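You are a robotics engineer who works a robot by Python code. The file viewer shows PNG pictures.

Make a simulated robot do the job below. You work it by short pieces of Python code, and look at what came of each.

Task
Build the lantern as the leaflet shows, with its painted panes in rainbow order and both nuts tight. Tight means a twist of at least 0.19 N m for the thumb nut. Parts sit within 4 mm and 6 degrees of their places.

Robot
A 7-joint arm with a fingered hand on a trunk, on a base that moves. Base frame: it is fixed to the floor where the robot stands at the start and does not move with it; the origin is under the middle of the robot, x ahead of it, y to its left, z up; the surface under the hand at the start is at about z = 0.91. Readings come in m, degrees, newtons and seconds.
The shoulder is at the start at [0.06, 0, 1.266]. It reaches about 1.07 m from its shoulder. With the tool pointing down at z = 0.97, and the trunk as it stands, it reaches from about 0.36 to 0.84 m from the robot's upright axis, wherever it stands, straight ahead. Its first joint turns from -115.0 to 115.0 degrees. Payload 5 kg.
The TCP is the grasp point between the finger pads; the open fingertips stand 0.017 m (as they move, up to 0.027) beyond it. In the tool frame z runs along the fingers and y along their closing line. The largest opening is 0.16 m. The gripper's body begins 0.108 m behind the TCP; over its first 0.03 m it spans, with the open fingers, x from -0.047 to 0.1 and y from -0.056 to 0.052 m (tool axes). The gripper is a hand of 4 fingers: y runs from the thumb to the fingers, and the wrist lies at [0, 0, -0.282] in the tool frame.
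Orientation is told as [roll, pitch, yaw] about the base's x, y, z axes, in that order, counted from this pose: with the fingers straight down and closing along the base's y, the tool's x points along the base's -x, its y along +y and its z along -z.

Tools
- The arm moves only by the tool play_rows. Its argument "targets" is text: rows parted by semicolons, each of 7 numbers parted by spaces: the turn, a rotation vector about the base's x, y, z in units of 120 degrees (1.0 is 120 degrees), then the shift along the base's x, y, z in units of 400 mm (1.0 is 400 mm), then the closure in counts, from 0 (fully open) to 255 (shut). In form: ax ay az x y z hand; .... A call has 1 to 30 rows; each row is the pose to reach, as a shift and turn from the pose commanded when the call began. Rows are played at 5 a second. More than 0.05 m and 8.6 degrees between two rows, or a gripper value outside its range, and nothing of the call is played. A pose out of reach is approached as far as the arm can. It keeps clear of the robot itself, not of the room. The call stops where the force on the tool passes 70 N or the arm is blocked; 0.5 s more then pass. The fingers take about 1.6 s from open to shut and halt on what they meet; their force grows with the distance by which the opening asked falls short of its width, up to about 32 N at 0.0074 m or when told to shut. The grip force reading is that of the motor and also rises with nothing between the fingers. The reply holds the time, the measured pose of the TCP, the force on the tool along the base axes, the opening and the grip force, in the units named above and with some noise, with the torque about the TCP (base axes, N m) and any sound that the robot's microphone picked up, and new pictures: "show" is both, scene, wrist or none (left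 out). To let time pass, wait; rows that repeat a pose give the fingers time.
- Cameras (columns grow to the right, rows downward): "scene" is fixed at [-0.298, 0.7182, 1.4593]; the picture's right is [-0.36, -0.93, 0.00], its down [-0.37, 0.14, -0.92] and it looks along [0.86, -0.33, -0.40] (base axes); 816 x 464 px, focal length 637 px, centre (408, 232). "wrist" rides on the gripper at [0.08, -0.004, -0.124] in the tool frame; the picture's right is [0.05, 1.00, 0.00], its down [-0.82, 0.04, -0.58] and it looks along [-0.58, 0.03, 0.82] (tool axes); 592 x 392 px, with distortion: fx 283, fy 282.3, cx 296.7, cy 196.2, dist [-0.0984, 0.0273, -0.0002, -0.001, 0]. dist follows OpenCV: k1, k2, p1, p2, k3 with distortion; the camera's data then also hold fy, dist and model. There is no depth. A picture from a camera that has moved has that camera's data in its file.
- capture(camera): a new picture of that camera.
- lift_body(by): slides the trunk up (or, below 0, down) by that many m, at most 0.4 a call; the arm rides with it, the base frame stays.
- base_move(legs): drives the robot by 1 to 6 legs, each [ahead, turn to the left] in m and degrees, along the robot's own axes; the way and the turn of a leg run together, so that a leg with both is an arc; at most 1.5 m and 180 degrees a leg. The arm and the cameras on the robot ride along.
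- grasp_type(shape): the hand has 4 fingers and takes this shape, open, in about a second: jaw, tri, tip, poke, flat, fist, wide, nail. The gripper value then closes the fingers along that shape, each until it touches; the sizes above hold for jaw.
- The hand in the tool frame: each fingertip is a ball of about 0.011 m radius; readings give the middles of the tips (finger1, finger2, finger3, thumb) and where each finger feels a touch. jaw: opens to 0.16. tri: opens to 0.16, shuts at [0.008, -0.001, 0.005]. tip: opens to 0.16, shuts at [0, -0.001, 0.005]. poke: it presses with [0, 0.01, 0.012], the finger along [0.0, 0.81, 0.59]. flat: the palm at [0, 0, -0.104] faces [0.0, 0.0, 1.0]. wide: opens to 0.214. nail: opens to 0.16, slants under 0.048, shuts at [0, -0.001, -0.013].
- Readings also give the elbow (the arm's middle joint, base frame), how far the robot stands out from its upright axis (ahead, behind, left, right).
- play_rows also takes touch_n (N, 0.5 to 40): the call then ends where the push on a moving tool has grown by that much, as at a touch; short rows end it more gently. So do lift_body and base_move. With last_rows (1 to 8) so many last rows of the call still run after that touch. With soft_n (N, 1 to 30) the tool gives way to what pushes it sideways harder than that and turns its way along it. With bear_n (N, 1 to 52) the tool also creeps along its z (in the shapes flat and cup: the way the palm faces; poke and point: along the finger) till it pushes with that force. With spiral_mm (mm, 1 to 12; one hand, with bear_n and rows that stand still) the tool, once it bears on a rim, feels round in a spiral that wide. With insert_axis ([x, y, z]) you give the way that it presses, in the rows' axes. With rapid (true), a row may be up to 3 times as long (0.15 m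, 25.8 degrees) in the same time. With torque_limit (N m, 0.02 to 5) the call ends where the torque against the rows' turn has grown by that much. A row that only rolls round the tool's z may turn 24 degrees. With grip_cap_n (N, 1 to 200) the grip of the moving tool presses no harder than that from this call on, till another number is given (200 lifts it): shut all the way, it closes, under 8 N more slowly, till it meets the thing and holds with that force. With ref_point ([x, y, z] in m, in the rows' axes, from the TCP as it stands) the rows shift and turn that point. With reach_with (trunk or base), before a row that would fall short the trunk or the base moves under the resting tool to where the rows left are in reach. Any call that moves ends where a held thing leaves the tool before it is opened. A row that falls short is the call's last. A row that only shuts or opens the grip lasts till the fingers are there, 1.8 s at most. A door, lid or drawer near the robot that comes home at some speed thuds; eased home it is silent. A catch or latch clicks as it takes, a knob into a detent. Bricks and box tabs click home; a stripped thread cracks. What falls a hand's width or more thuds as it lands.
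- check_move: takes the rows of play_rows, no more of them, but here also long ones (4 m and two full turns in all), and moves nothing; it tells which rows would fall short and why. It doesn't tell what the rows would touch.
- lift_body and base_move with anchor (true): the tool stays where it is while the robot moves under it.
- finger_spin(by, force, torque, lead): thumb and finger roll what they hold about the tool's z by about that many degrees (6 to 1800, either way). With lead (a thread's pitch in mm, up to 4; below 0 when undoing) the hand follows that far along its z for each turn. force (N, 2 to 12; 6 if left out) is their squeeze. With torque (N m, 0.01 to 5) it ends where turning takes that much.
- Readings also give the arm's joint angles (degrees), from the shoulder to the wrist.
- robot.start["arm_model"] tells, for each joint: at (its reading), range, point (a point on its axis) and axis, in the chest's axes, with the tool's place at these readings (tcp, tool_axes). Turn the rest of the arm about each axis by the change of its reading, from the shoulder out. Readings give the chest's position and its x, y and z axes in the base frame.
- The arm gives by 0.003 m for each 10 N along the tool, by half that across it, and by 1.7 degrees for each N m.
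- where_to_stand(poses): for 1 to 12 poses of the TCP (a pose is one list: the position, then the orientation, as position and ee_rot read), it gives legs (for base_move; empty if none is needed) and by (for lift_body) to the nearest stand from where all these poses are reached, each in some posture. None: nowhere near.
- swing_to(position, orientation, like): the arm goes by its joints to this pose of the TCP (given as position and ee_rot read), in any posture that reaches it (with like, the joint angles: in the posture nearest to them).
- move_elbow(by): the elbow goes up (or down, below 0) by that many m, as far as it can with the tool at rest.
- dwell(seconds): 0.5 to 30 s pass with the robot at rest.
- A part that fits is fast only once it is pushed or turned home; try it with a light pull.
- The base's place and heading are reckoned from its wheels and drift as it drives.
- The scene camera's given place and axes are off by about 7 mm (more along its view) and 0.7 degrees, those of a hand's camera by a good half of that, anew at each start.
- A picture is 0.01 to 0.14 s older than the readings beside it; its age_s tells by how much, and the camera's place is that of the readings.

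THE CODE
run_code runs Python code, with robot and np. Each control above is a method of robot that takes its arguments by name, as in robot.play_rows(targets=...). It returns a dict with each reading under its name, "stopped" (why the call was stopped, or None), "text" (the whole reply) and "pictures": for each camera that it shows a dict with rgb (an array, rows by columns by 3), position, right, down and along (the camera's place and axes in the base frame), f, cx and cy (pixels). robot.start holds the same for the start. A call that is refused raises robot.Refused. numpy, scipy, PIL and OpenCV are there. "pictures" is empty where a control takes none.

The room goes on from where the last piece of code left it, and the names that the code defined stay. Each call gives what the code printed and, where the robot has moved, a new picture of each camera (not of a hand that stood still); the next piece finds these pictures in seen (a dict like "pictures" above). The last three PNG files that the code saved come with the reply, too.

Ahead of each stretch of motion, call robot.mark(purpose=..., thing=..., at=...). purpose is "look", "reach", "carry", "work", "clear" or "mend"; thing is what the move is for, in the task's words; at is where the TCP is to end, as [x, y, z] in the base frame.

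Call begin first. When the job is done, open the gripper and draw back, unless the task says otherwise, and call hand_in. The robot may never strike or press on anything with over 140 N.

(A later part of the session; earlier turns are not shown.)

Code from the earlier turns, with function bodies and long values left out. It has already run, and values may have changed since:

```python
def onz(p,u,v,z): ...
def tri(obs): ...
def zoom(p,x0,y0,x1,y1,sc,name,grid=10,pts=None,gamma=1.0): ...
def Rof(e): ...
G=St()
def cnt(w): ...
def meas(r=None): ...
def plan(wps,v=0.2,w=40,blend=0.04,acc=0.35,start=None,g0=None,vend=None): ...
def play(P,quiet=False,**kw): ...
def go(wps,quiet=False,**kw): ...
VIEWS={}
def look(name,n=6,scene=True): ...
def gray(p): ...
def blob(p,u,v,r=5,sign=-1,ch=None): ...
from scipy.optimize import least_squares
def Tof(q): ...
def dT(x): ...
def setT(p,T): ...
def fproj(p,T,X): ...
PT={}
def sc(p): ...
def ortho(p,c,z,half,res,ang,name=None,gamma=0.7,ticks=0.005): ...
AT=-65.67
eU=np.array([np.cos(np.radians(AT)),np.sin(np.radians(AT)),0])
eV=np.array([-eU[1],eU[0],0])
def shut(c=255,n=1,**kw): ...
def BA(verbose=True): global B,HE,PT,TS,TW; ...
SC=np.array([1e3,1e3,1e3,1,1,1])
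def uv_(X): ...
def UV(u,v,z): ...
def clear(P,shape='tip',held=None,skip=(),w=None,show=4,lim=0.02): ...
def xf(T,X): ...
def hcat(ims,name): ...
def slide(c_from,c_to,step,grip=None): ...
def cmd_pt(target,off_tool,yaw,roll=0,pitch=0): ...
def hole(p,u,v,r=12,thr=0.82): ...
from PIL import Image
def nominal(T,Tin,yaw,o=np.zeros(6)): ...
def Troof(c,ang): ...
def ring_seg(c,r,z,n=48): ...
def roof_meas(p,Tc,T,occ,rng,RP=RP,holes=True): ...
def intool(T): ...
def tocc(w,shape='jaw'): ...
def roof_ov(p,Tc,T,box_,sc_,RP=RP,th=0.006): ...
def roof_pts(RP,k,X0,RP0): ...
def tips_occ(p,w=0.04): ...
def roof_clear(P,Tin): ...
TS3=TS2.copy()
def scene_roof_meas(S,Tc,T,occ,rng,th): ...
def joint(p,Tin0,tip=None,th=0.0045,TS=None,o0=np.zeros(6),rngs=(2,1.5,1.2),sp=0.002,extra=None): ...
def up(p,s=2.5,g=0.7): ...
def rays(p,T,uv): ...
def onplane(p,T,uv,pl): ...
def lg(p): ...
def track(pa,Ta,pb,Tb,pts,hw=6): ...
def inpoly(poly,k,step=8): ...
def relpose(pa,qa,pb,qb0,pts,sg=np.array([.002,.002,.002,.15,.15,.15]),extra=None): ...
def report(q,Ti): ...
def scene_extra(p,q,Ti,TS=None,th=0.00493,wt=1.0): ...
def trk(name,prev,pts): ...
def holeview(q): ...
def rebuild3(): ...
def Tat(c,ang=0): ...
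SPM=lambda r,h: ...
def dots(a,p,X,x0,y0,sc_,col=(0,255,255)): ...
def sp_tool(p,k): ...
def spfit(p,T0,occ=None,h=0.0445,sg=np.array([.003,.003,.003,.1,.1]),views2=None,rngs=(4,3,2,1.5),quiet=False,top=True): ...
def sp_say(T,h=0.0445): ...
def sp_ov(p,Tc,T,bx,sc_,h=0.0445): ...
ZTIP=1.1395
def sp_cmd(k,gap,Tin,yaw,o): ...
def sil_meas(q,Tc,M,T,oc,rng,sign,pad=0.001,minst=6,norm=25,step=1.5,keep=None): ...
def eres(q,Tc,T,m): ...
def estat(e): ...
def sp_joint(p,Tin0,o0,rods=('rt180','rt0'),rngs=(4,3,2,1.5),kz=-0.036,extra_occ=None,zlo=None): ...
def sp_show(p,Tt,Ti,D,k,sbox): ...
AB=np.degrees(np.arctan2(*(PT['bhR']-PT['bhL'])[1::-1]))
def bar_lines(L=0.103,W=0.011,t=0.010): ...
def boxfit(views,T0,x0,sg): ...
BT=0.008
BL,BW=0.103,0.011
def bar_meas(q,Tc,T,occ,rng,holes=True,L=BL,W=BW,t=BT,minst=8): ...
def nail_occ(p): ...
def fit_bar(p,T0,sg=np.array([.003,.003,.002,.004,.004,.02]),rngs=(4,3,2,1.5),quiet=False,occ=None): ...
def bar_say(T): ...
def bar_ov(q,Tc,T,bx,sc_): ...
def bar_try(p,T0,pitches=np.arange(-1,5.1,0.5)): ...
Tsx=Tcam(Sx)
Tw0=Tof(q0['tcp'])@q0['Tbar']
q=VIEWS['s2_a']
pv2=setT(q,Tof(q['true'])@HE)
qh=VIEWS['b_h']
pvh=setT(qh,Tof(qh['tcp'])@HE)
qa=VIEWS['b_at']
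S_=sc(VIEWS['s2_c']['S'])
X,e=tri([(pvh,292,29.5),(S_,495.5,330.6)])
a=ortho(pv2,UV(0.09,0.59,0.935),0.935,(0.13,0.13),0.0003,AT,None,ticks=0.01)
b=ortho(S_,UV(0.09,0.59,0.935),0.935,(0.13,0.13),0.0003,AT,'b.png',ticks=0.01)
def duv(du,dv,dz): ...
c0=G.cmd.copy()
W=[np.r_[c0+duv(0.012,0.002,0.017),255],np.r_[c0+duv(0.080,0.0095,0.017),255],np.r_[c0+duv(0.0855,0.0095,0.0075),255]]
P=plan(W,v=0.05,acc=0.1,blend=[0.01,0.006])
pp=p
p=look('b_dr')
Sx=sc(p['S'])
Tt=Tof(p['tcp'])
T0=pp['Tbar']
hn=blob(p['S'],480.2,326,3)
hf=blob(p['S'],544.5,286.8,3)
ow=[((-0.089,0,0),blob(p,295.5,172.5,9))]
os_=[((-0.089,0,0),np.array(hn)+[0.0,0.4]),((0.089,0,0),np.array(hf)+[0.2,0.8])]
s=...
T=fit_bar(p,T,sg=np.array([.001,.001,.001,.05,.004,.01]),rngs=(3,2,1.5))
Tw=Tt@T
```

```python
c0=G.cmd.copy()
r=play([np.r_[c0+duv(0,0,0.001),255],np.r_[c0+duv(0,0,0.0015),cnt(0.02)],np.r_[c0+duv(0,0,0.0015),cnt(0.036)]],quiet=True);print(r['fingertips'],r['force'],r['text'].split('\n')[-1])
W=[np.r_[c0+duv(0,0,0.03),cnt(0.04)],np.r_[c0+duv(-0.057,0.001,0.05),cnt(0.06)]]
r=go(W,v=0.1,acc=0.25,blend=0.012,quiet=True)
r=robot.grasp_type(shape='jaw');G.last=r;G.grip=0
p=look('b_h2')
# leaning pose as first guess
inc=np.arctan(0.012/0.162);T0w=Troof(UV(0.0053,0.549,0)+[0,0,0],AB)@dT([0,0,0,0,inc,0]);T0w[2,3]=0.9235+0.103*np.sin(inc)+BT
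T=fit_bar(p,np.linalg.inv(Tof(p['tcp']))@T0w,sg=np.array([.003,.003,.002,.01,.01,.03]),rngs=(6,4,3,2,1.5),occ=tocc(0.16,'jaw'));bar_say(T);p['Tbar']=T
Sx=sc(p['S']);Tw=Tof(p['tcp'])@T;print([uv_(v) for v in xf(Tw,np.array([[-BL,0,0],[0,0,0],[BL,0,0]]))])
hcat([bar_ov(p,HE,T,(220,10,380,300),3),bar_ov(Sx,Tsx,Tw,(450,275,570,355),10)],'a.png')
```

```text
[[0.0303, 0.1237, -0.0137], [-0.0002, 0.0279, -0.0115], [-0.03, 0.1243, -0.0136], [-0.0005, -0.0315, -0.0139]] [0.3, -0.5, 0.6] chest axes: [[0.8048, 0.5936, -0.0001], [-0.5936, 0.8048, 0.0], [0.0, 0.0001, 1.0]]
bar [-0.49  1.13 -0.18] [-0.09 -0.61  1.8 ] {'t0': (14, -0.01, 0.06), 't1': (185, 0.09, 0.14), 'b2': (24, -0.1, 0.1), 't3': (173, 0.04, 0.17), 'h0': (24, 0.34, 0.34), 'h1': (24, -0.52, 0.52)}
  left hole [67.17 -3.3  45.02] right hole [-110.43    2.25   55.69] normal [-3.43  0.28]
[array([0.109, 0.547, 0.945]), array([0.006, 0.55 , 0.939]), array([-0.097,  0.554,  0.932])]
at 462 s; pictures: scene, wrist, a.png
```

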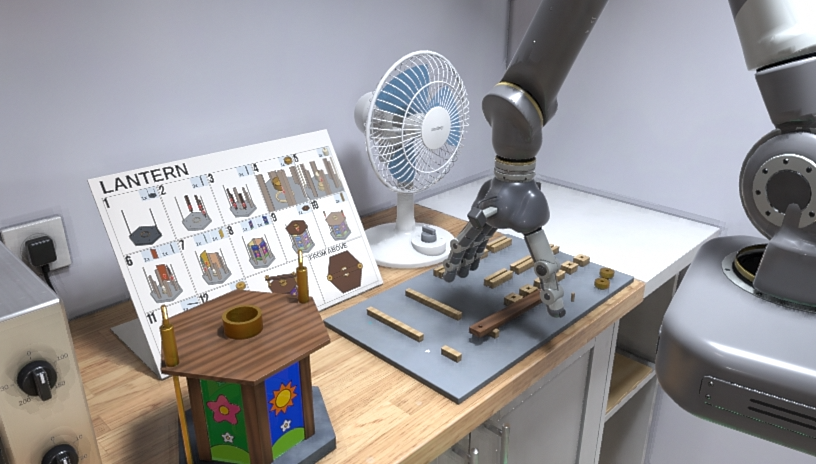

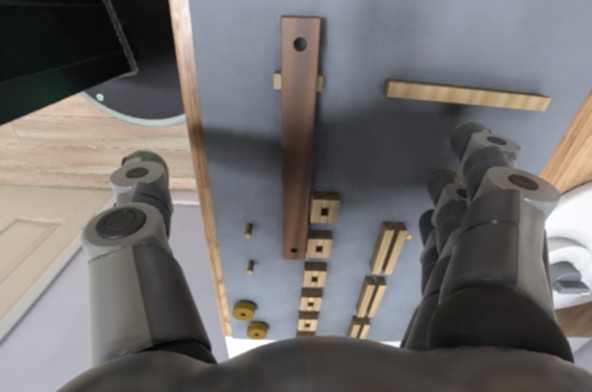

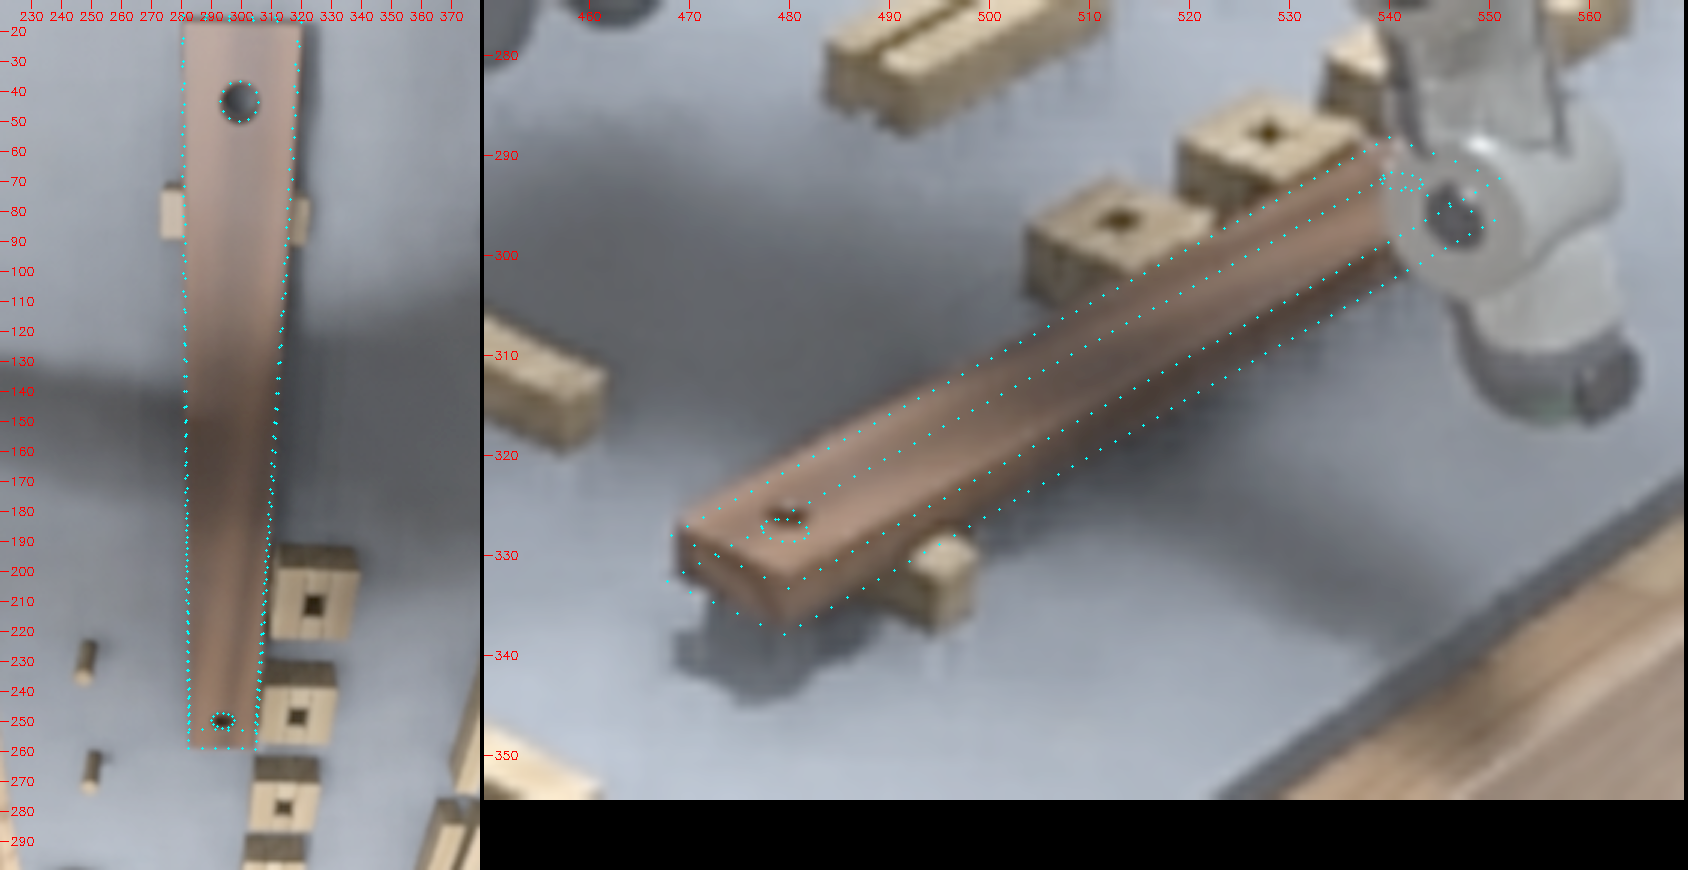

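```python
Tw=Tof(p['tcp'])@p['Tbar'];yb=np.degrees(np.arctan2(Tw[1,0],Tw[0,0]));print(yb)
s_=(0.025-uv_(Tw[:3,3])[0]);Pj=xf(Tw,np.array([[-s_,0,0]]))[0];print(uv_(Pj),Pj)
for pit in(4.2,-4.2): print(pit,(Rof([2.7,pit,yb])[:,0]).round(3))
pit=4.2 if Rof([2.7,4.2,yb])[2,0]>0 else -4.2
G.o=p['tcp']-G.cmd;print(G.o*SC)
cg=cmd_pt([Pj[0],Pj[1],0.9344],[0,-0.001,0.005],yb,roll=2.7,pitch=pit);ch=cg+np.array([0,0,0.018,0,0,0])
P=plan([np.r_[ch,cnt(0.034)]],v=0.03,w=5,acc=0.1);P[:,6]=np.minimum(cnt(0.034),np.arange(1,len(P)+1)*45);print(len(P))
r=play(P)
pp=p;p=look('b_h3')
T=fit_bar(p,np.linalg.inv(Tof(p['tcp']))@Tw,sg=np.array([.003,.003,.002,.01,.01,.03]),rngs=(5,4,3,2,1.5),occ=tocc(0.034,'jaw'));bar_say(T);p['Tbar']=T
Image.fromarray(bar_ov(p,HE,T,(200,10,420,300),4)).save('a.png')
```

```text
-63.69658610378231
[0.025 0.549 0.94 ] [0.49047905 0.24893268 0.94017014]
4.2 [-0.442  0.894  0.073]
-4.2 [-0.442  0.894 -0.073]
[ 0.67428741  0.10524015  1.1        -0.1         0.          0.1       ]
7
time 463.9 | position [0.4918, 0.2488, 0.9564] | ee_rot [2.7, 3.8, -63.7] | force [0.9, 0.2, 0.1] | torque [-0.01, -0.03, -0.01] | grip_width 0.0535 | finger_force 0.0 | stop None
    fingertips: [[0.0296, 0.0303, 0.0056], [-0.0003, 0.0309, 0.0069], [-0.0296, 0.0307, 0.007], [0.0001, -0.0468, 0.0042]]
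    joint angles: [34.6, 27.3, 13.6, 132.6, -11.2, 22.0, -12.6]
    joints allow a turn about the tool's z of: [270.0, -200.0]
    meas-cmd [ 1.15 -0.03  0.07 -0.1  -0.4   0.1 ]
bar [ 0.28 -0.51 -0.01] [-0.09  0.19  0.1 ] {'t0': (3, 0.1, 0.1), 't1': (182, -0.01, 0.17), 't2': (30, -0.06, 0.06), 't3': (181, 0.03, 0.2), 'h0': (24, 0.42, 0.42), 'h1': (24, -0.51, 0.61)}
  left hole [69.35 -2.55 16.06] right hole [-108.65   -2.23   16.12] normal [-0.01  2.75]
at 464 s; pictures: scene, wrist, a.png
```

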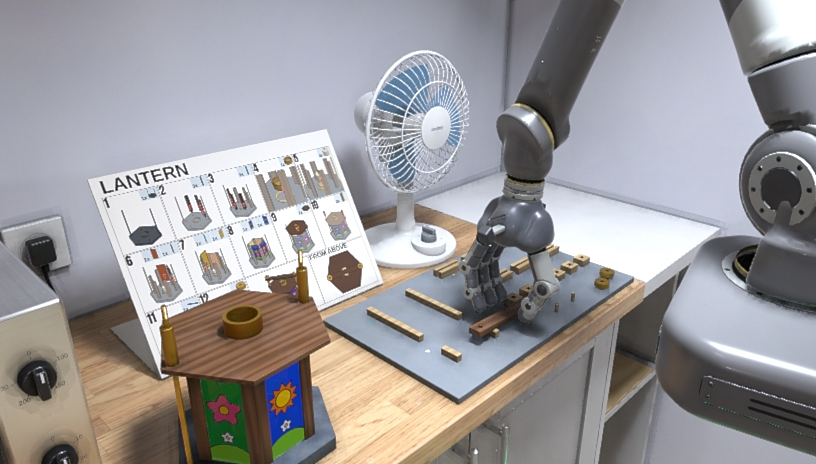

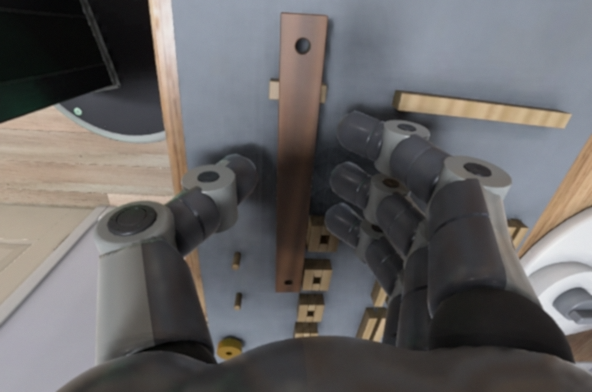

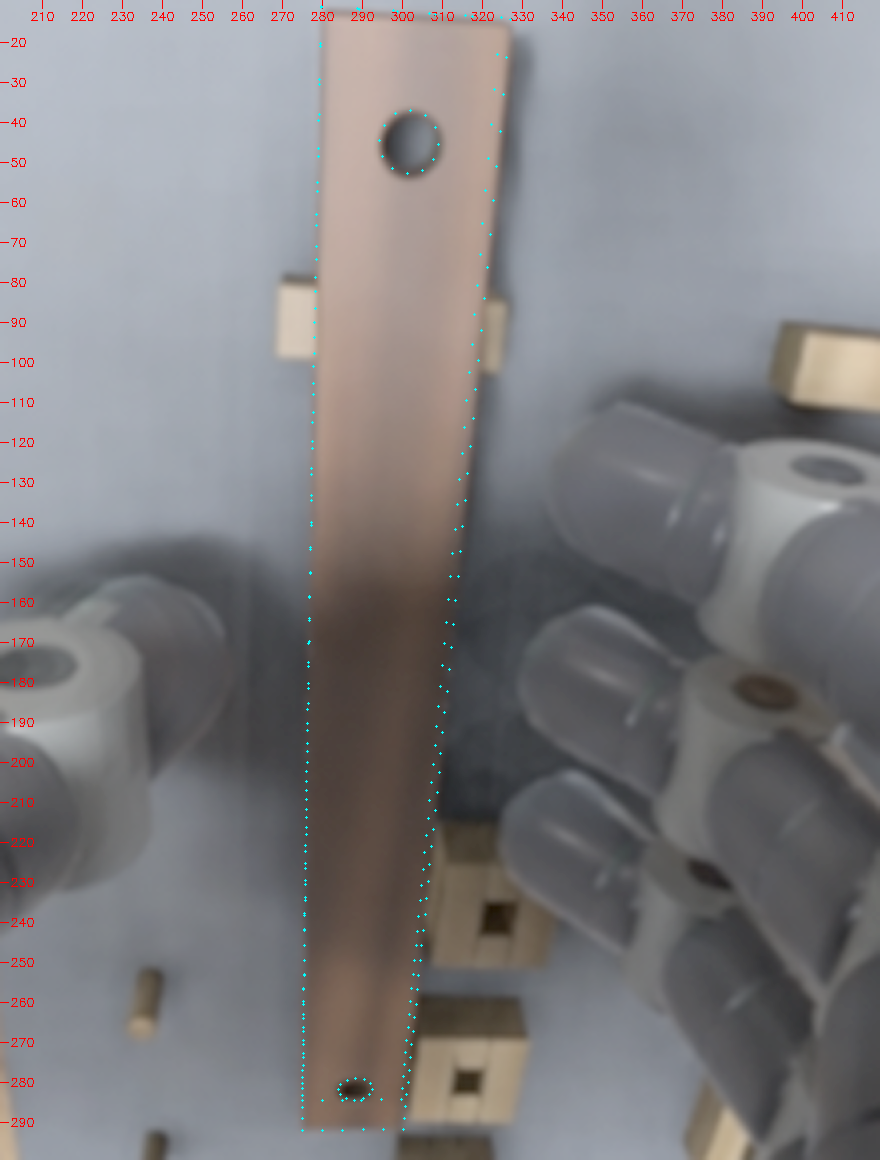

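```python
Tt=Tof(p['tcp']);pv=setT(p,Tt@HE);Tg=Tt.copy();Tg[2,3]-=0.018
for nm,(u,v,z) in dict(block1=(310,225.5,0.9375),short=(324.7,103,0.936)).items(): print(nm,(xf(np.linalg.inv(Tg),onz(pv,u,v,z)[None])[0]*1e3).round(1))
z0=meas()[2]
r=play(slide(G.cmd,G.cmd+np.array([0,0,-0.0178,0,0,0]),0.003,cnt(0.032)),touch_n=3)
pp=p;p=look('b_at3')
T=fit_bar(p,np.linalg.inv(Tof(p['tcp']))@Tt@pp['Tbar'],sg=np.array([.003,.003,.002,.01,.01,.03]),rngs=(5,4,3,2,1.5),occ=tocc(0.032,'jaw'));bar_say(T);p['Tbar']=T
Sx=sc(p['S'])
hcat([bar_ov(p,HE,T,(220,10,400,310),3),zoom(p['S'],455,280,555,345,11,None,10,gamma=0.7)],'a.png')
```

```text
block1 [-44.3  11.6  -1.5]
short [40.5 13.3  5.7]
time 466.0 | position [0.4906, 0.2493, 0.9424] | ee_rot [2.7, 3.8, -63.7] | force [1.3, -0.3, 1.1] | torque [-0.03, 0.04, -0.01] | grip_width 0.0338 | finger_force 0.0 | stop stopped in row 6: the force on the tool changed by as much as was asked; the commanded pose now lies on the row's line, as far along as the tool got
    fingertips: [[0.0301, 0.026, 0.0063], [0.0003, 0.0267, 0.0059], [-0.0301, 0.0257, 0.0057], [-0.0003, -0.0291, 0.0043]]
    touch: [-, -, -, [-0.008, -0.0317, 0.0189]]
    joint angles: [33.6, 29.5, 12.6, 132.5, -11.2, 19.5, -11.5]
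    joints allow a turn about the tool's z of: [270.0, -200.0]
    stopped in row 6: the force on the tool changed by as much as was asked; the commanded pose now lies on the row's line, as far along as the tool got
    meas-cmd [0. 0. 0. 0. 0. 0.]
bar [-0.91 -0.15 -0.98] [-0.17 -1.53 -0.38] {'t1': (209, -0.05, 0.26), 't2': (33, -0.08, 0.08), 't3': (205, -0.01, 0.14), 'h0': (8, 0.07, 0.07), 'h1': (23, -0.57, 0.57)}
  left hole [70.17 -0.77  5.46] right hole [-107.76   -1.38    0.71] normal [1.52 2.92]
at 466 s; pictures: scene, wrist, a.png
```

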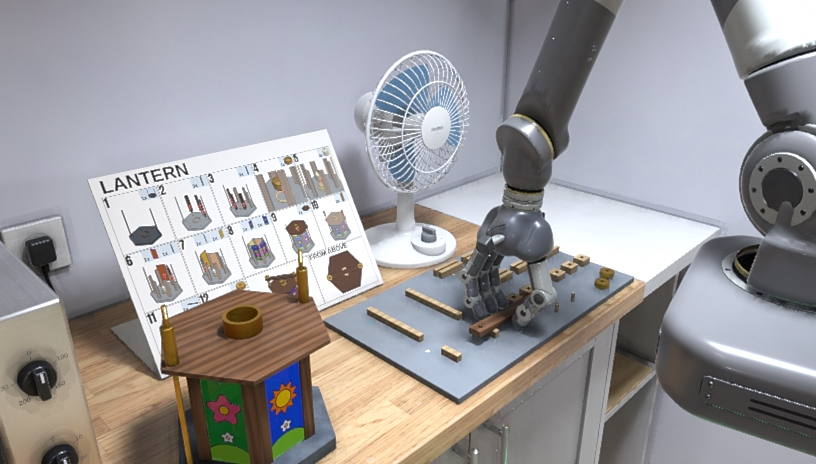

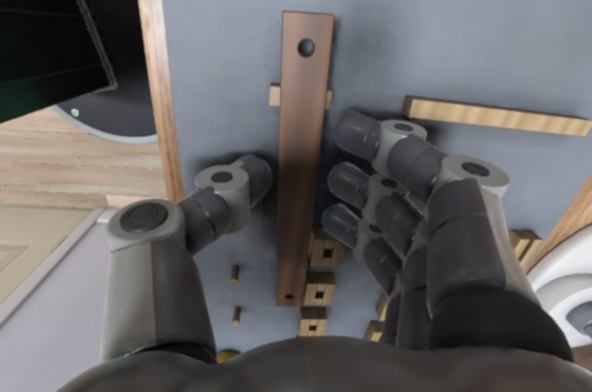

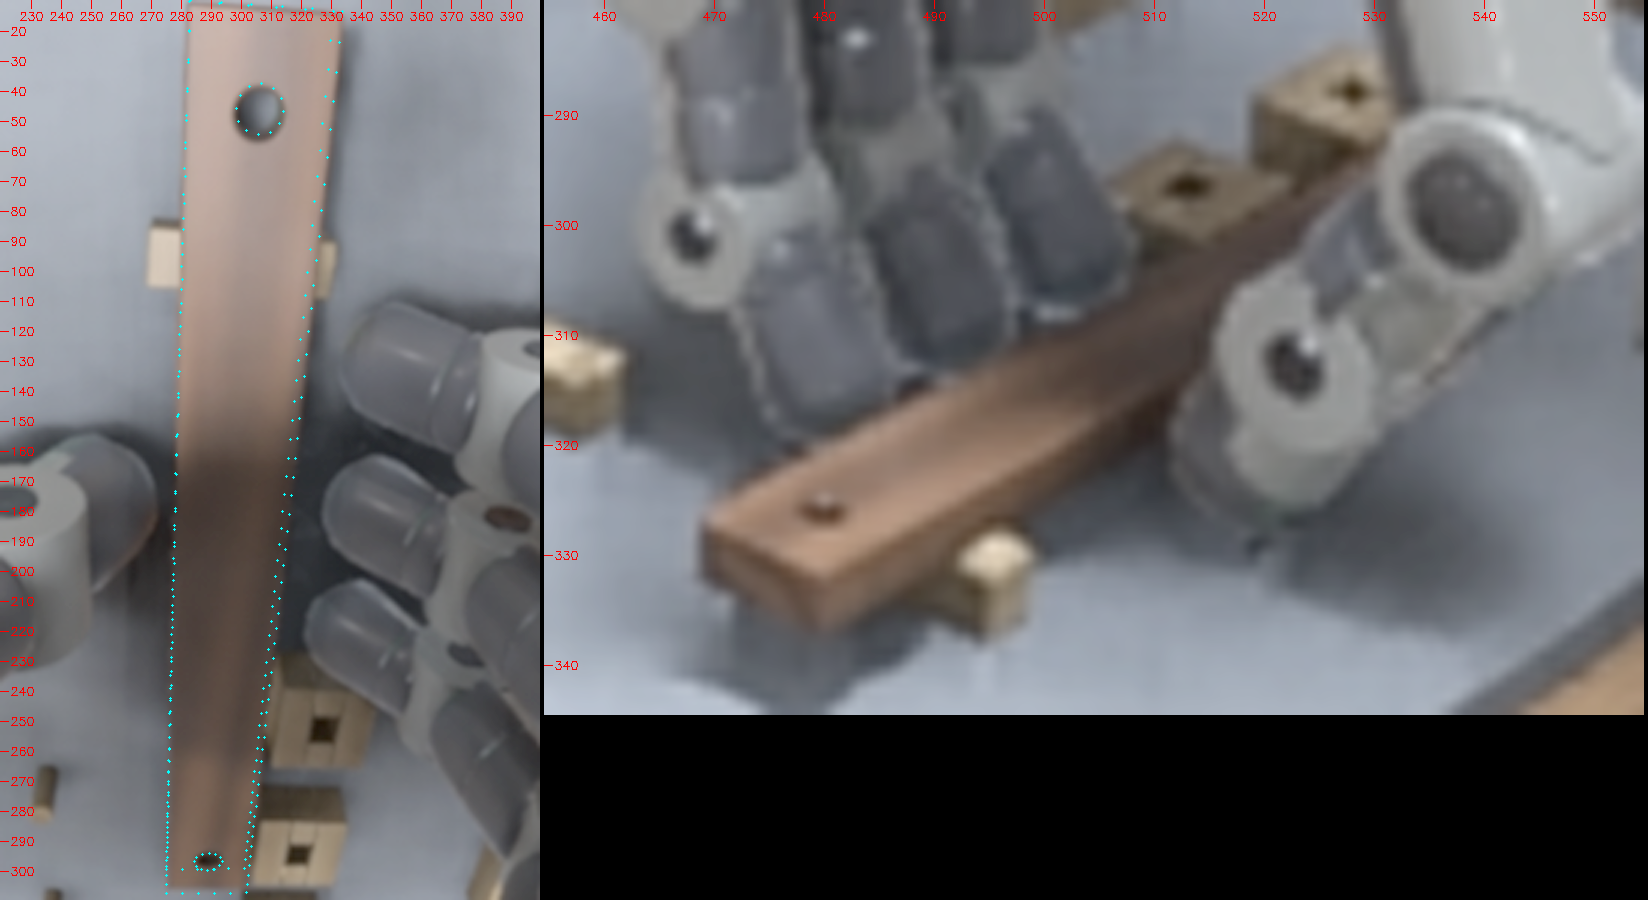

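```python
Tc0=Tof(G.cmd);pn=xf(Tc0,np.array([[0,-0.0317,0.0189]]))[0]
e=G.cmd[3:]+[-1.7,0,0];c=np.r_[pn-Rof(e)@np.array([0,-0.0317,0.0189]),e];print((c-G.cmd)*SC)
r=play([np.r_[(c+G.cmd)/2,cnt(0.029)],np.r_[c,cnt(0.026)]],quiet=True);print(r['force'],r['fingertips'],r.get('touch'))
r=shut(255,n=3,grip_cap_n=9)
pp=p;p=look('b_g2')
T0=VIEWS['b_h3']['Tbar'].copy();T0=np.linalg.inv(Tof(p['tcp']))@Tof(VIEWS['b_h3']['tcp'])@T0
T=fit_bar(p,T0,sg=np.array([.002,.002,.001,.02,.004,.03]),rngs=(5,4,3,2,1.5),occ=tips_occ(p));bar_say(T);p['Tbar']=T
hcat([bar_ov(p,HE,T,(220,0,400,320),3),zoom(p['S'],455,280,555,345,11,None,10,gamma=0.7)],'a.png')
```

```text
[ 0.50259438  0.31655249 -0.91990351 -1.7         0.          0.        ]
[0.2, 0.2, 0.9] [[0.03, 0.0229, 0.0043], [-0.0001, 0.0221, 0.0047], [-0.0304, 0.0224, 0.0052], [0.0005, -0.0211, 0.0017]] [[0.0307, 0.0134, 0.0056], [-0.0005, 0.0129, 0.0054], None, [0.0, -0.0094, 0.0019]]
time 467.6 | position [0.4925, 0.2478, 0.9412] | ee_rot [1.1, 4.2, -63.3] | force [-0.1, 0.9, 0.2] | torque [0.01, 0.03, -0.06] | grip_width 0.0238 | finger_force 9.0 | stop None
    mean force: [-0.27, -0.06, 0.76]
    fingertips: [[0.0292, 0.0219, 0.0052], [0.0004, 0.0212, 0.0041], [-0.0301, 0.022, 0.006], [-0.0005, -0.021, 0.0027]]
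    touch: [[0.0301, 0.0133, 0.0055], [-0.0002, 0.012, 0.0043], [-0.0302, 0.0106, 0.005], [0.0002, -0.0106, 0.003]]
    joint angles: [33.5, 30.2, 12.6, 131.1, -11.9, 22.3, -12.4]
    joints allow a turn about the tool's z of: [270.0, -200.0]
    meas-cmd [ 1.4  -1.82 -0.28  0.1   0.4   0.4 ]
bar [1.5  3.01 0.61] [-0.08  0.19 -1.09] {'t1': (187, -0.02, 0.35), 't2': (34, 0.0, 0.07), 't3': (132, 0.01, 0.13), 'h0': (4, -0.05, 0.05), 'h1': (24, -0.67, 0.67)}
  left hole [70.03  3.2   0.73] right hole [-1.0792e+02 -1.0800e+00  3.0000e-02] normal [0.2 1.2]
at 468 s; pictures: scene, wrist, a.png
```

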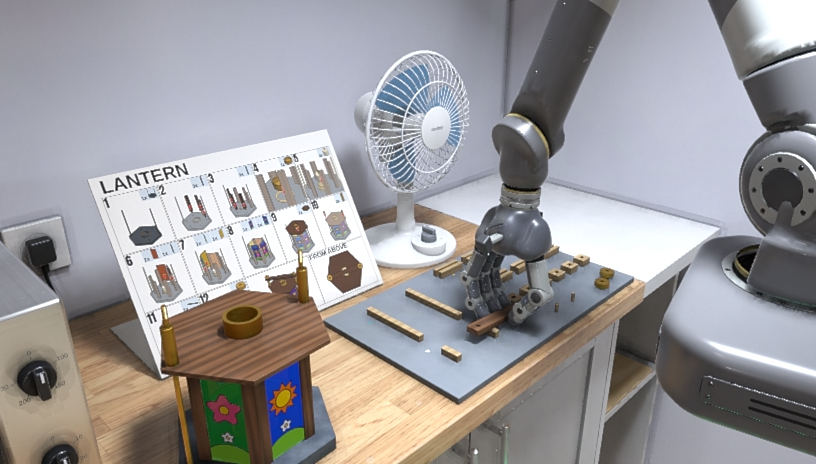

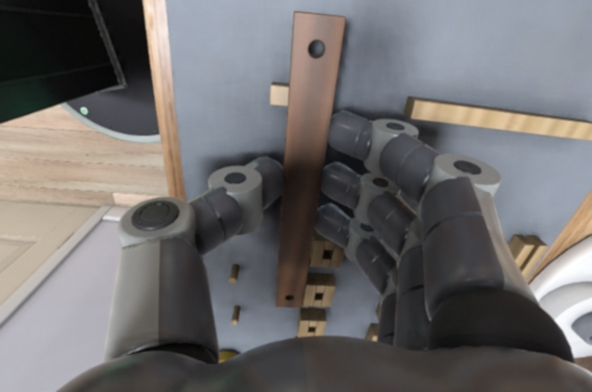

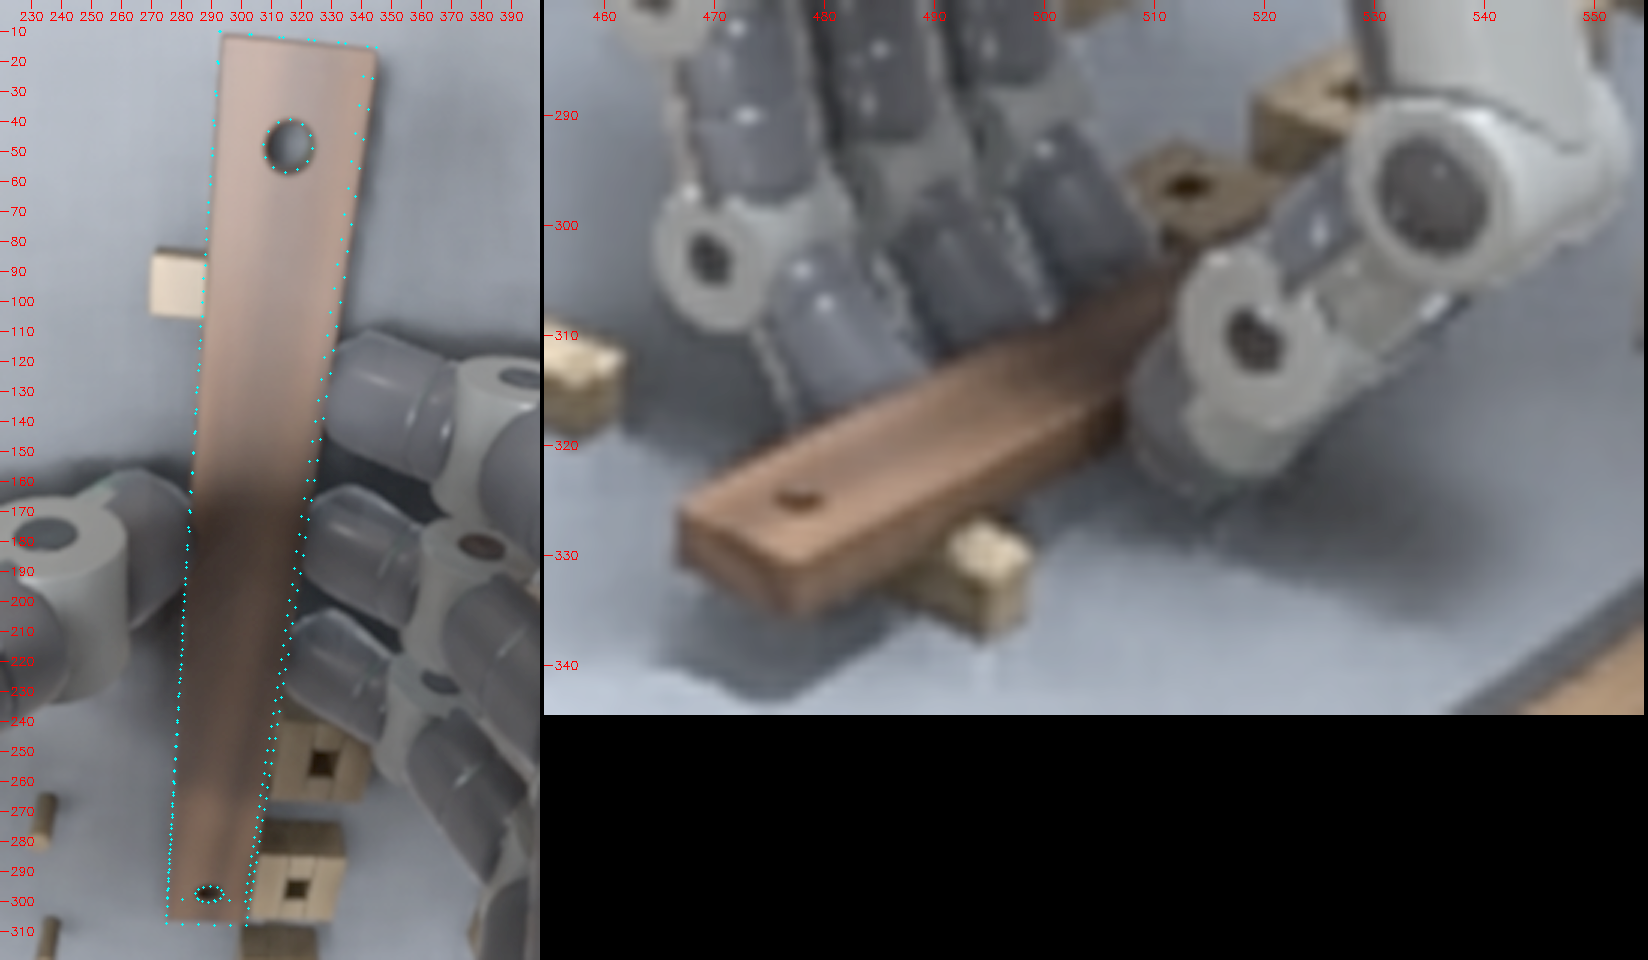

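```python
robot.mark(purpose='carry',thing='handle bar',at=[0.368,0.681,1.125])
c0=G.cmd.copy()
r=go([np.r_[c0+duv(0,-0.003,0.04),255]],v=0.05,acc=0.1,grip_cap_n=11)
pp=p;p=look('b_up2')
def bar_init(p,T0):
    """start from the two holes' blobs"""
    uv=fproj(p,HE,xf(T0,np.array([[-0.089,0,0],[0.089,0,0]])));g=gray(p)
    h1=np.array(blob(p,*uv[1],7));h1=np.array(blob(p,*h1,5));h0=np.array(hole(p,*uv[0],r=17,thr=0.8))
    s=least_squares(lambda x:np.r_[x/[.002,.003,.001,.02,.02,.05],(fproj(p,HE,xf(T0@dT(x),np.array([[-0.089,0,0],[0.089,0,0]])))-[h0,h1]).ravel()/0.5],np.zeros(6),x_scale=[.001]*3+[.02]*3)
    return T0@dT(s.x)
T=bar_init(p,pp['Tbar']);bar_say(T)
T=fit_bar(p,T,sg=np.array([.002,.002,.001,.03,.01,.03]),rngs=(3,2,1.5),occ=tips_occ(p));bar_say(T);p['Tbar']=T
Sx=sc(p['S'])
hcat([bar_ov(p,HE,T,(220,0,400,320),3),bar_ov(Sx,Tsx,Tof(p['tcp'])@T,(455,255,565,330),10)],'a.png')
```

```text
time 469.3 | position [0.4912, 0.247, 0.9815] | ee_rot [1.1, 4.2, -63.3] | force [0.4, 0.1, 0.1] | torque [-0.01, -0.02, -0.04] | grip_width 0.0226 | finger_force 10.7 | stop None
    fingertips: [[0.0296, 0.0212, 0.0057], [-0.0005, 0.0217, 0.0054], [-0.0295, 0.0197, 0.0054], [0.0002, -0.0196, 0.0033]]
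    touch: [[0.0293, 0.0121, 0.0053], [0.0007, 0.012, 0.005], [-0.03, 0.0121, 0.0042], [0.0002, -0.0098, 0.0026]]
    joint angles: [35.6, 24.2, 14.7, 131.8, -11.5, 28.5, -15.6]
    joints allow a turn about the tool's z of: [300.0, -200.0]
    meas-cmd [ 2.83 -1.38  0.02  0.1   0.4   0.4 ]
  left hole [69.82  2.52 -0.25] right hole [-108.15   -0.17    1.69] normal [-0.64  1.19]
bar [-0.08  0.04 -0.18] [-1.49 -0.25  0.21] {'t1': (198, 0.03, 0.19), 'b2': (32, 0.02, 0.1), 't3': (121, 0.07, 0.14), 'h0': (8, 0.13, 0.13), 'h1': (24, -0.71, 0.71)}
  left hole [69.92  2.22  0.31] right hole [-108.07    0.2     1.5 ] normal [-0.41  2.67]
at 469 s; pictures: scene, wrist, a.png
```

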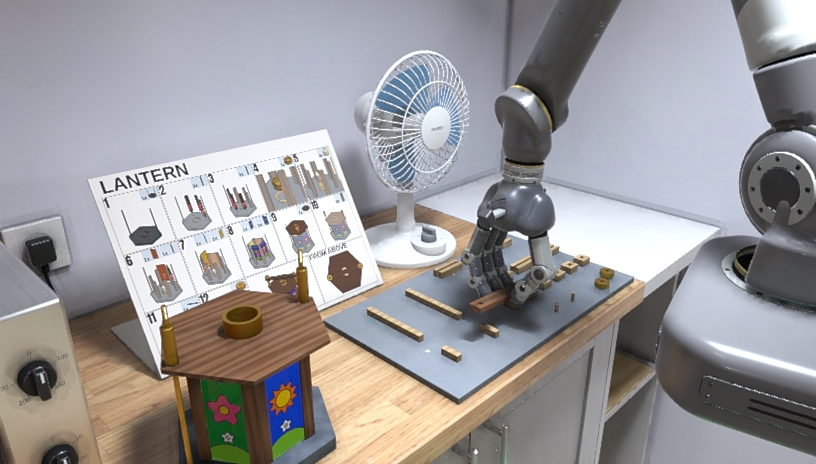

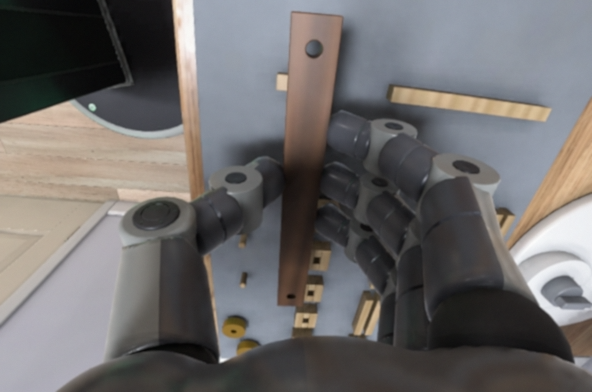

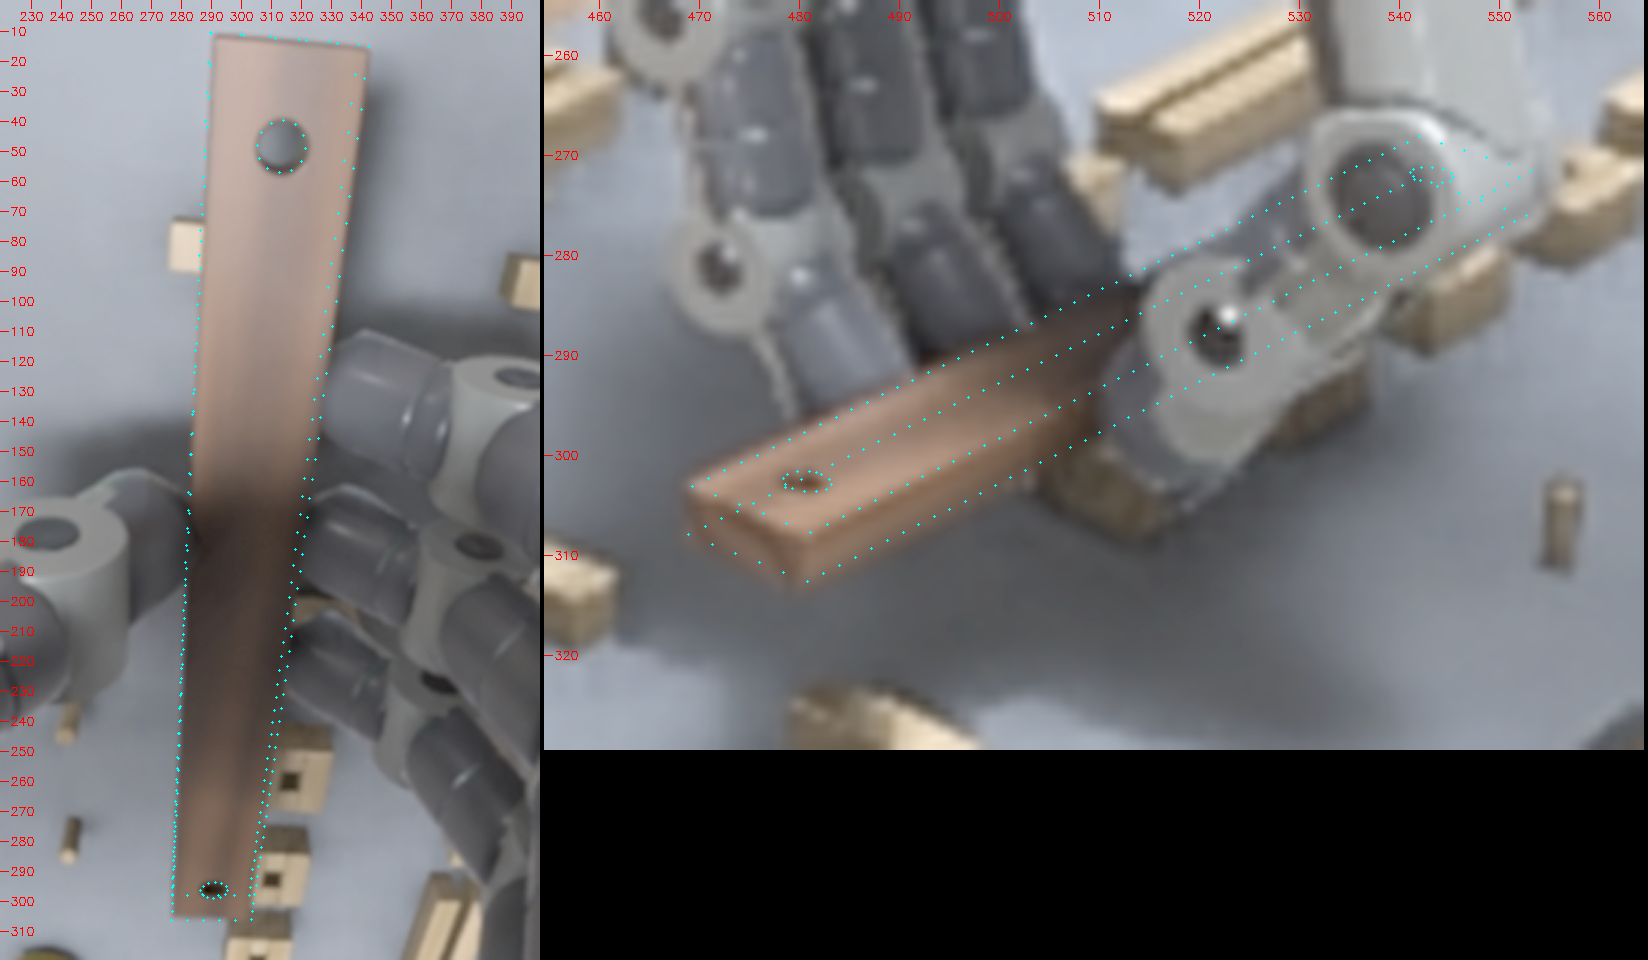

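```python
TinB=p['Tbar'].copy()
o_l=np.array([0.001,0.001,0.0005,-0.05,0.1,0.0])
qd=nominal(Troof([B[0],B[1],ZTIP+BT+0.009],B[3]),TinB,-62);c=qd-o_l;print(c)
W=[np.r_[G.cmd[:2]+duv(0.02,0.005,0)[:2],1.09,(G.cmd[3:]+c[3:])/2,255],np.r_[UV(0.20,0.60,0)[:2],1.185,c[3:],255],np.r_[c[:2]+duv(-0.025,0,0)[:2],1.182,c[3:],255],np.r_[c,255]]
P=plan(W,v=0.16,w=30,acc=0.2,blend=[0.05,0.06,0.018])
hb=[np.r_[xf(TinB,np.array([[s,0,-0.004]]))[0],0.0045] for s in np.linspace(-0.103,0.103,35)]
clear(P,'jaw',held=hb,w=0.022,skip=('bar',),show=8,lim=0.03);print(len(P))
r=play(P)
p=look('b_a')
T=bar_init(p,TinB)
T=fit_bar(p,T,sg=np.array([.002,.002,.001,.03,.01,.03]),rngs=(3,2,1.5),occ=tips_occ(p));bar_say(T);p['Tbar']=T
Tt=Tof(p['tcp'])
a=bar_ov(p,HE,T,(220,0,400,320),3);dots(a,setT(p,Tt@HE),ring_seg(PT['rt180'],0.003,ZTIP,12)[0],220,0,3,(255,0,0))
hcat([a,bar_ov(p['S'],TS3,Tt@T,(135,215,335,335),7)],'a.png')
```

```text
[  0.36601789   0.67908678   1.15670827   2.72485554  -0.51454119
 -61.83447189]
clear(22 rows): ['held-rod180 7.6@21', 'held-rod0 7.9@21', 'f1-rod0 27.5@14', 'f2-rod0 27.7@15', 'f3-rod0 28.4@16']
22
time 474.1 | position [0.3681, 0.6791, 1.1572] | ee_rot [2.5, -0.2, -61.5] | force [0.6, -0.4, -0.6] | torque [-0.02, -0.02, 0.0] | grip_width 0.0225 | finger_force 10.8 | stop None
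    fingertips: [[0.0296, 0.0212, 0.0057], [-0.0005, 0.0217, 0.0054], [-0.0295, 0.0197, 0.0054], [0.0002, -0.0196, 0.0033]]
    touch: [[0.0302, 0.0121, 0.0056], [0.0003, 0.012, 0.0056], [-0.0291, 0.0123, 0.0048], [-0.0005, -0.0095, 0.0031]]
    joint angles: [-9.6, 32.2, 28.3, 87.1, -39.3, 74.5, 29.2]
    joints allow a turn about the tool's z of: [250.0, -210.0]
    meas-cmd [ 2.08  0.01  0.49 -0.22  0.31  0.33]
bar [-1.22 -0.96 -0.68] [ 2.3  -0.49  0.61] {'b1': (172, 0.08, 0.42), 't2': (34, 0.08, 0.16), 't3': (70, 0.12, 0.15), 'h0': (5, 1.18, 1.18), 'h1': (24, -0.39, 0.41)}
  left hole [69.24  2.26  1.05] right hole [-108.74    0.43    2.24] normal [-0.39  0.37]
at 474 s; pictures: scene, wrist, a.png
```

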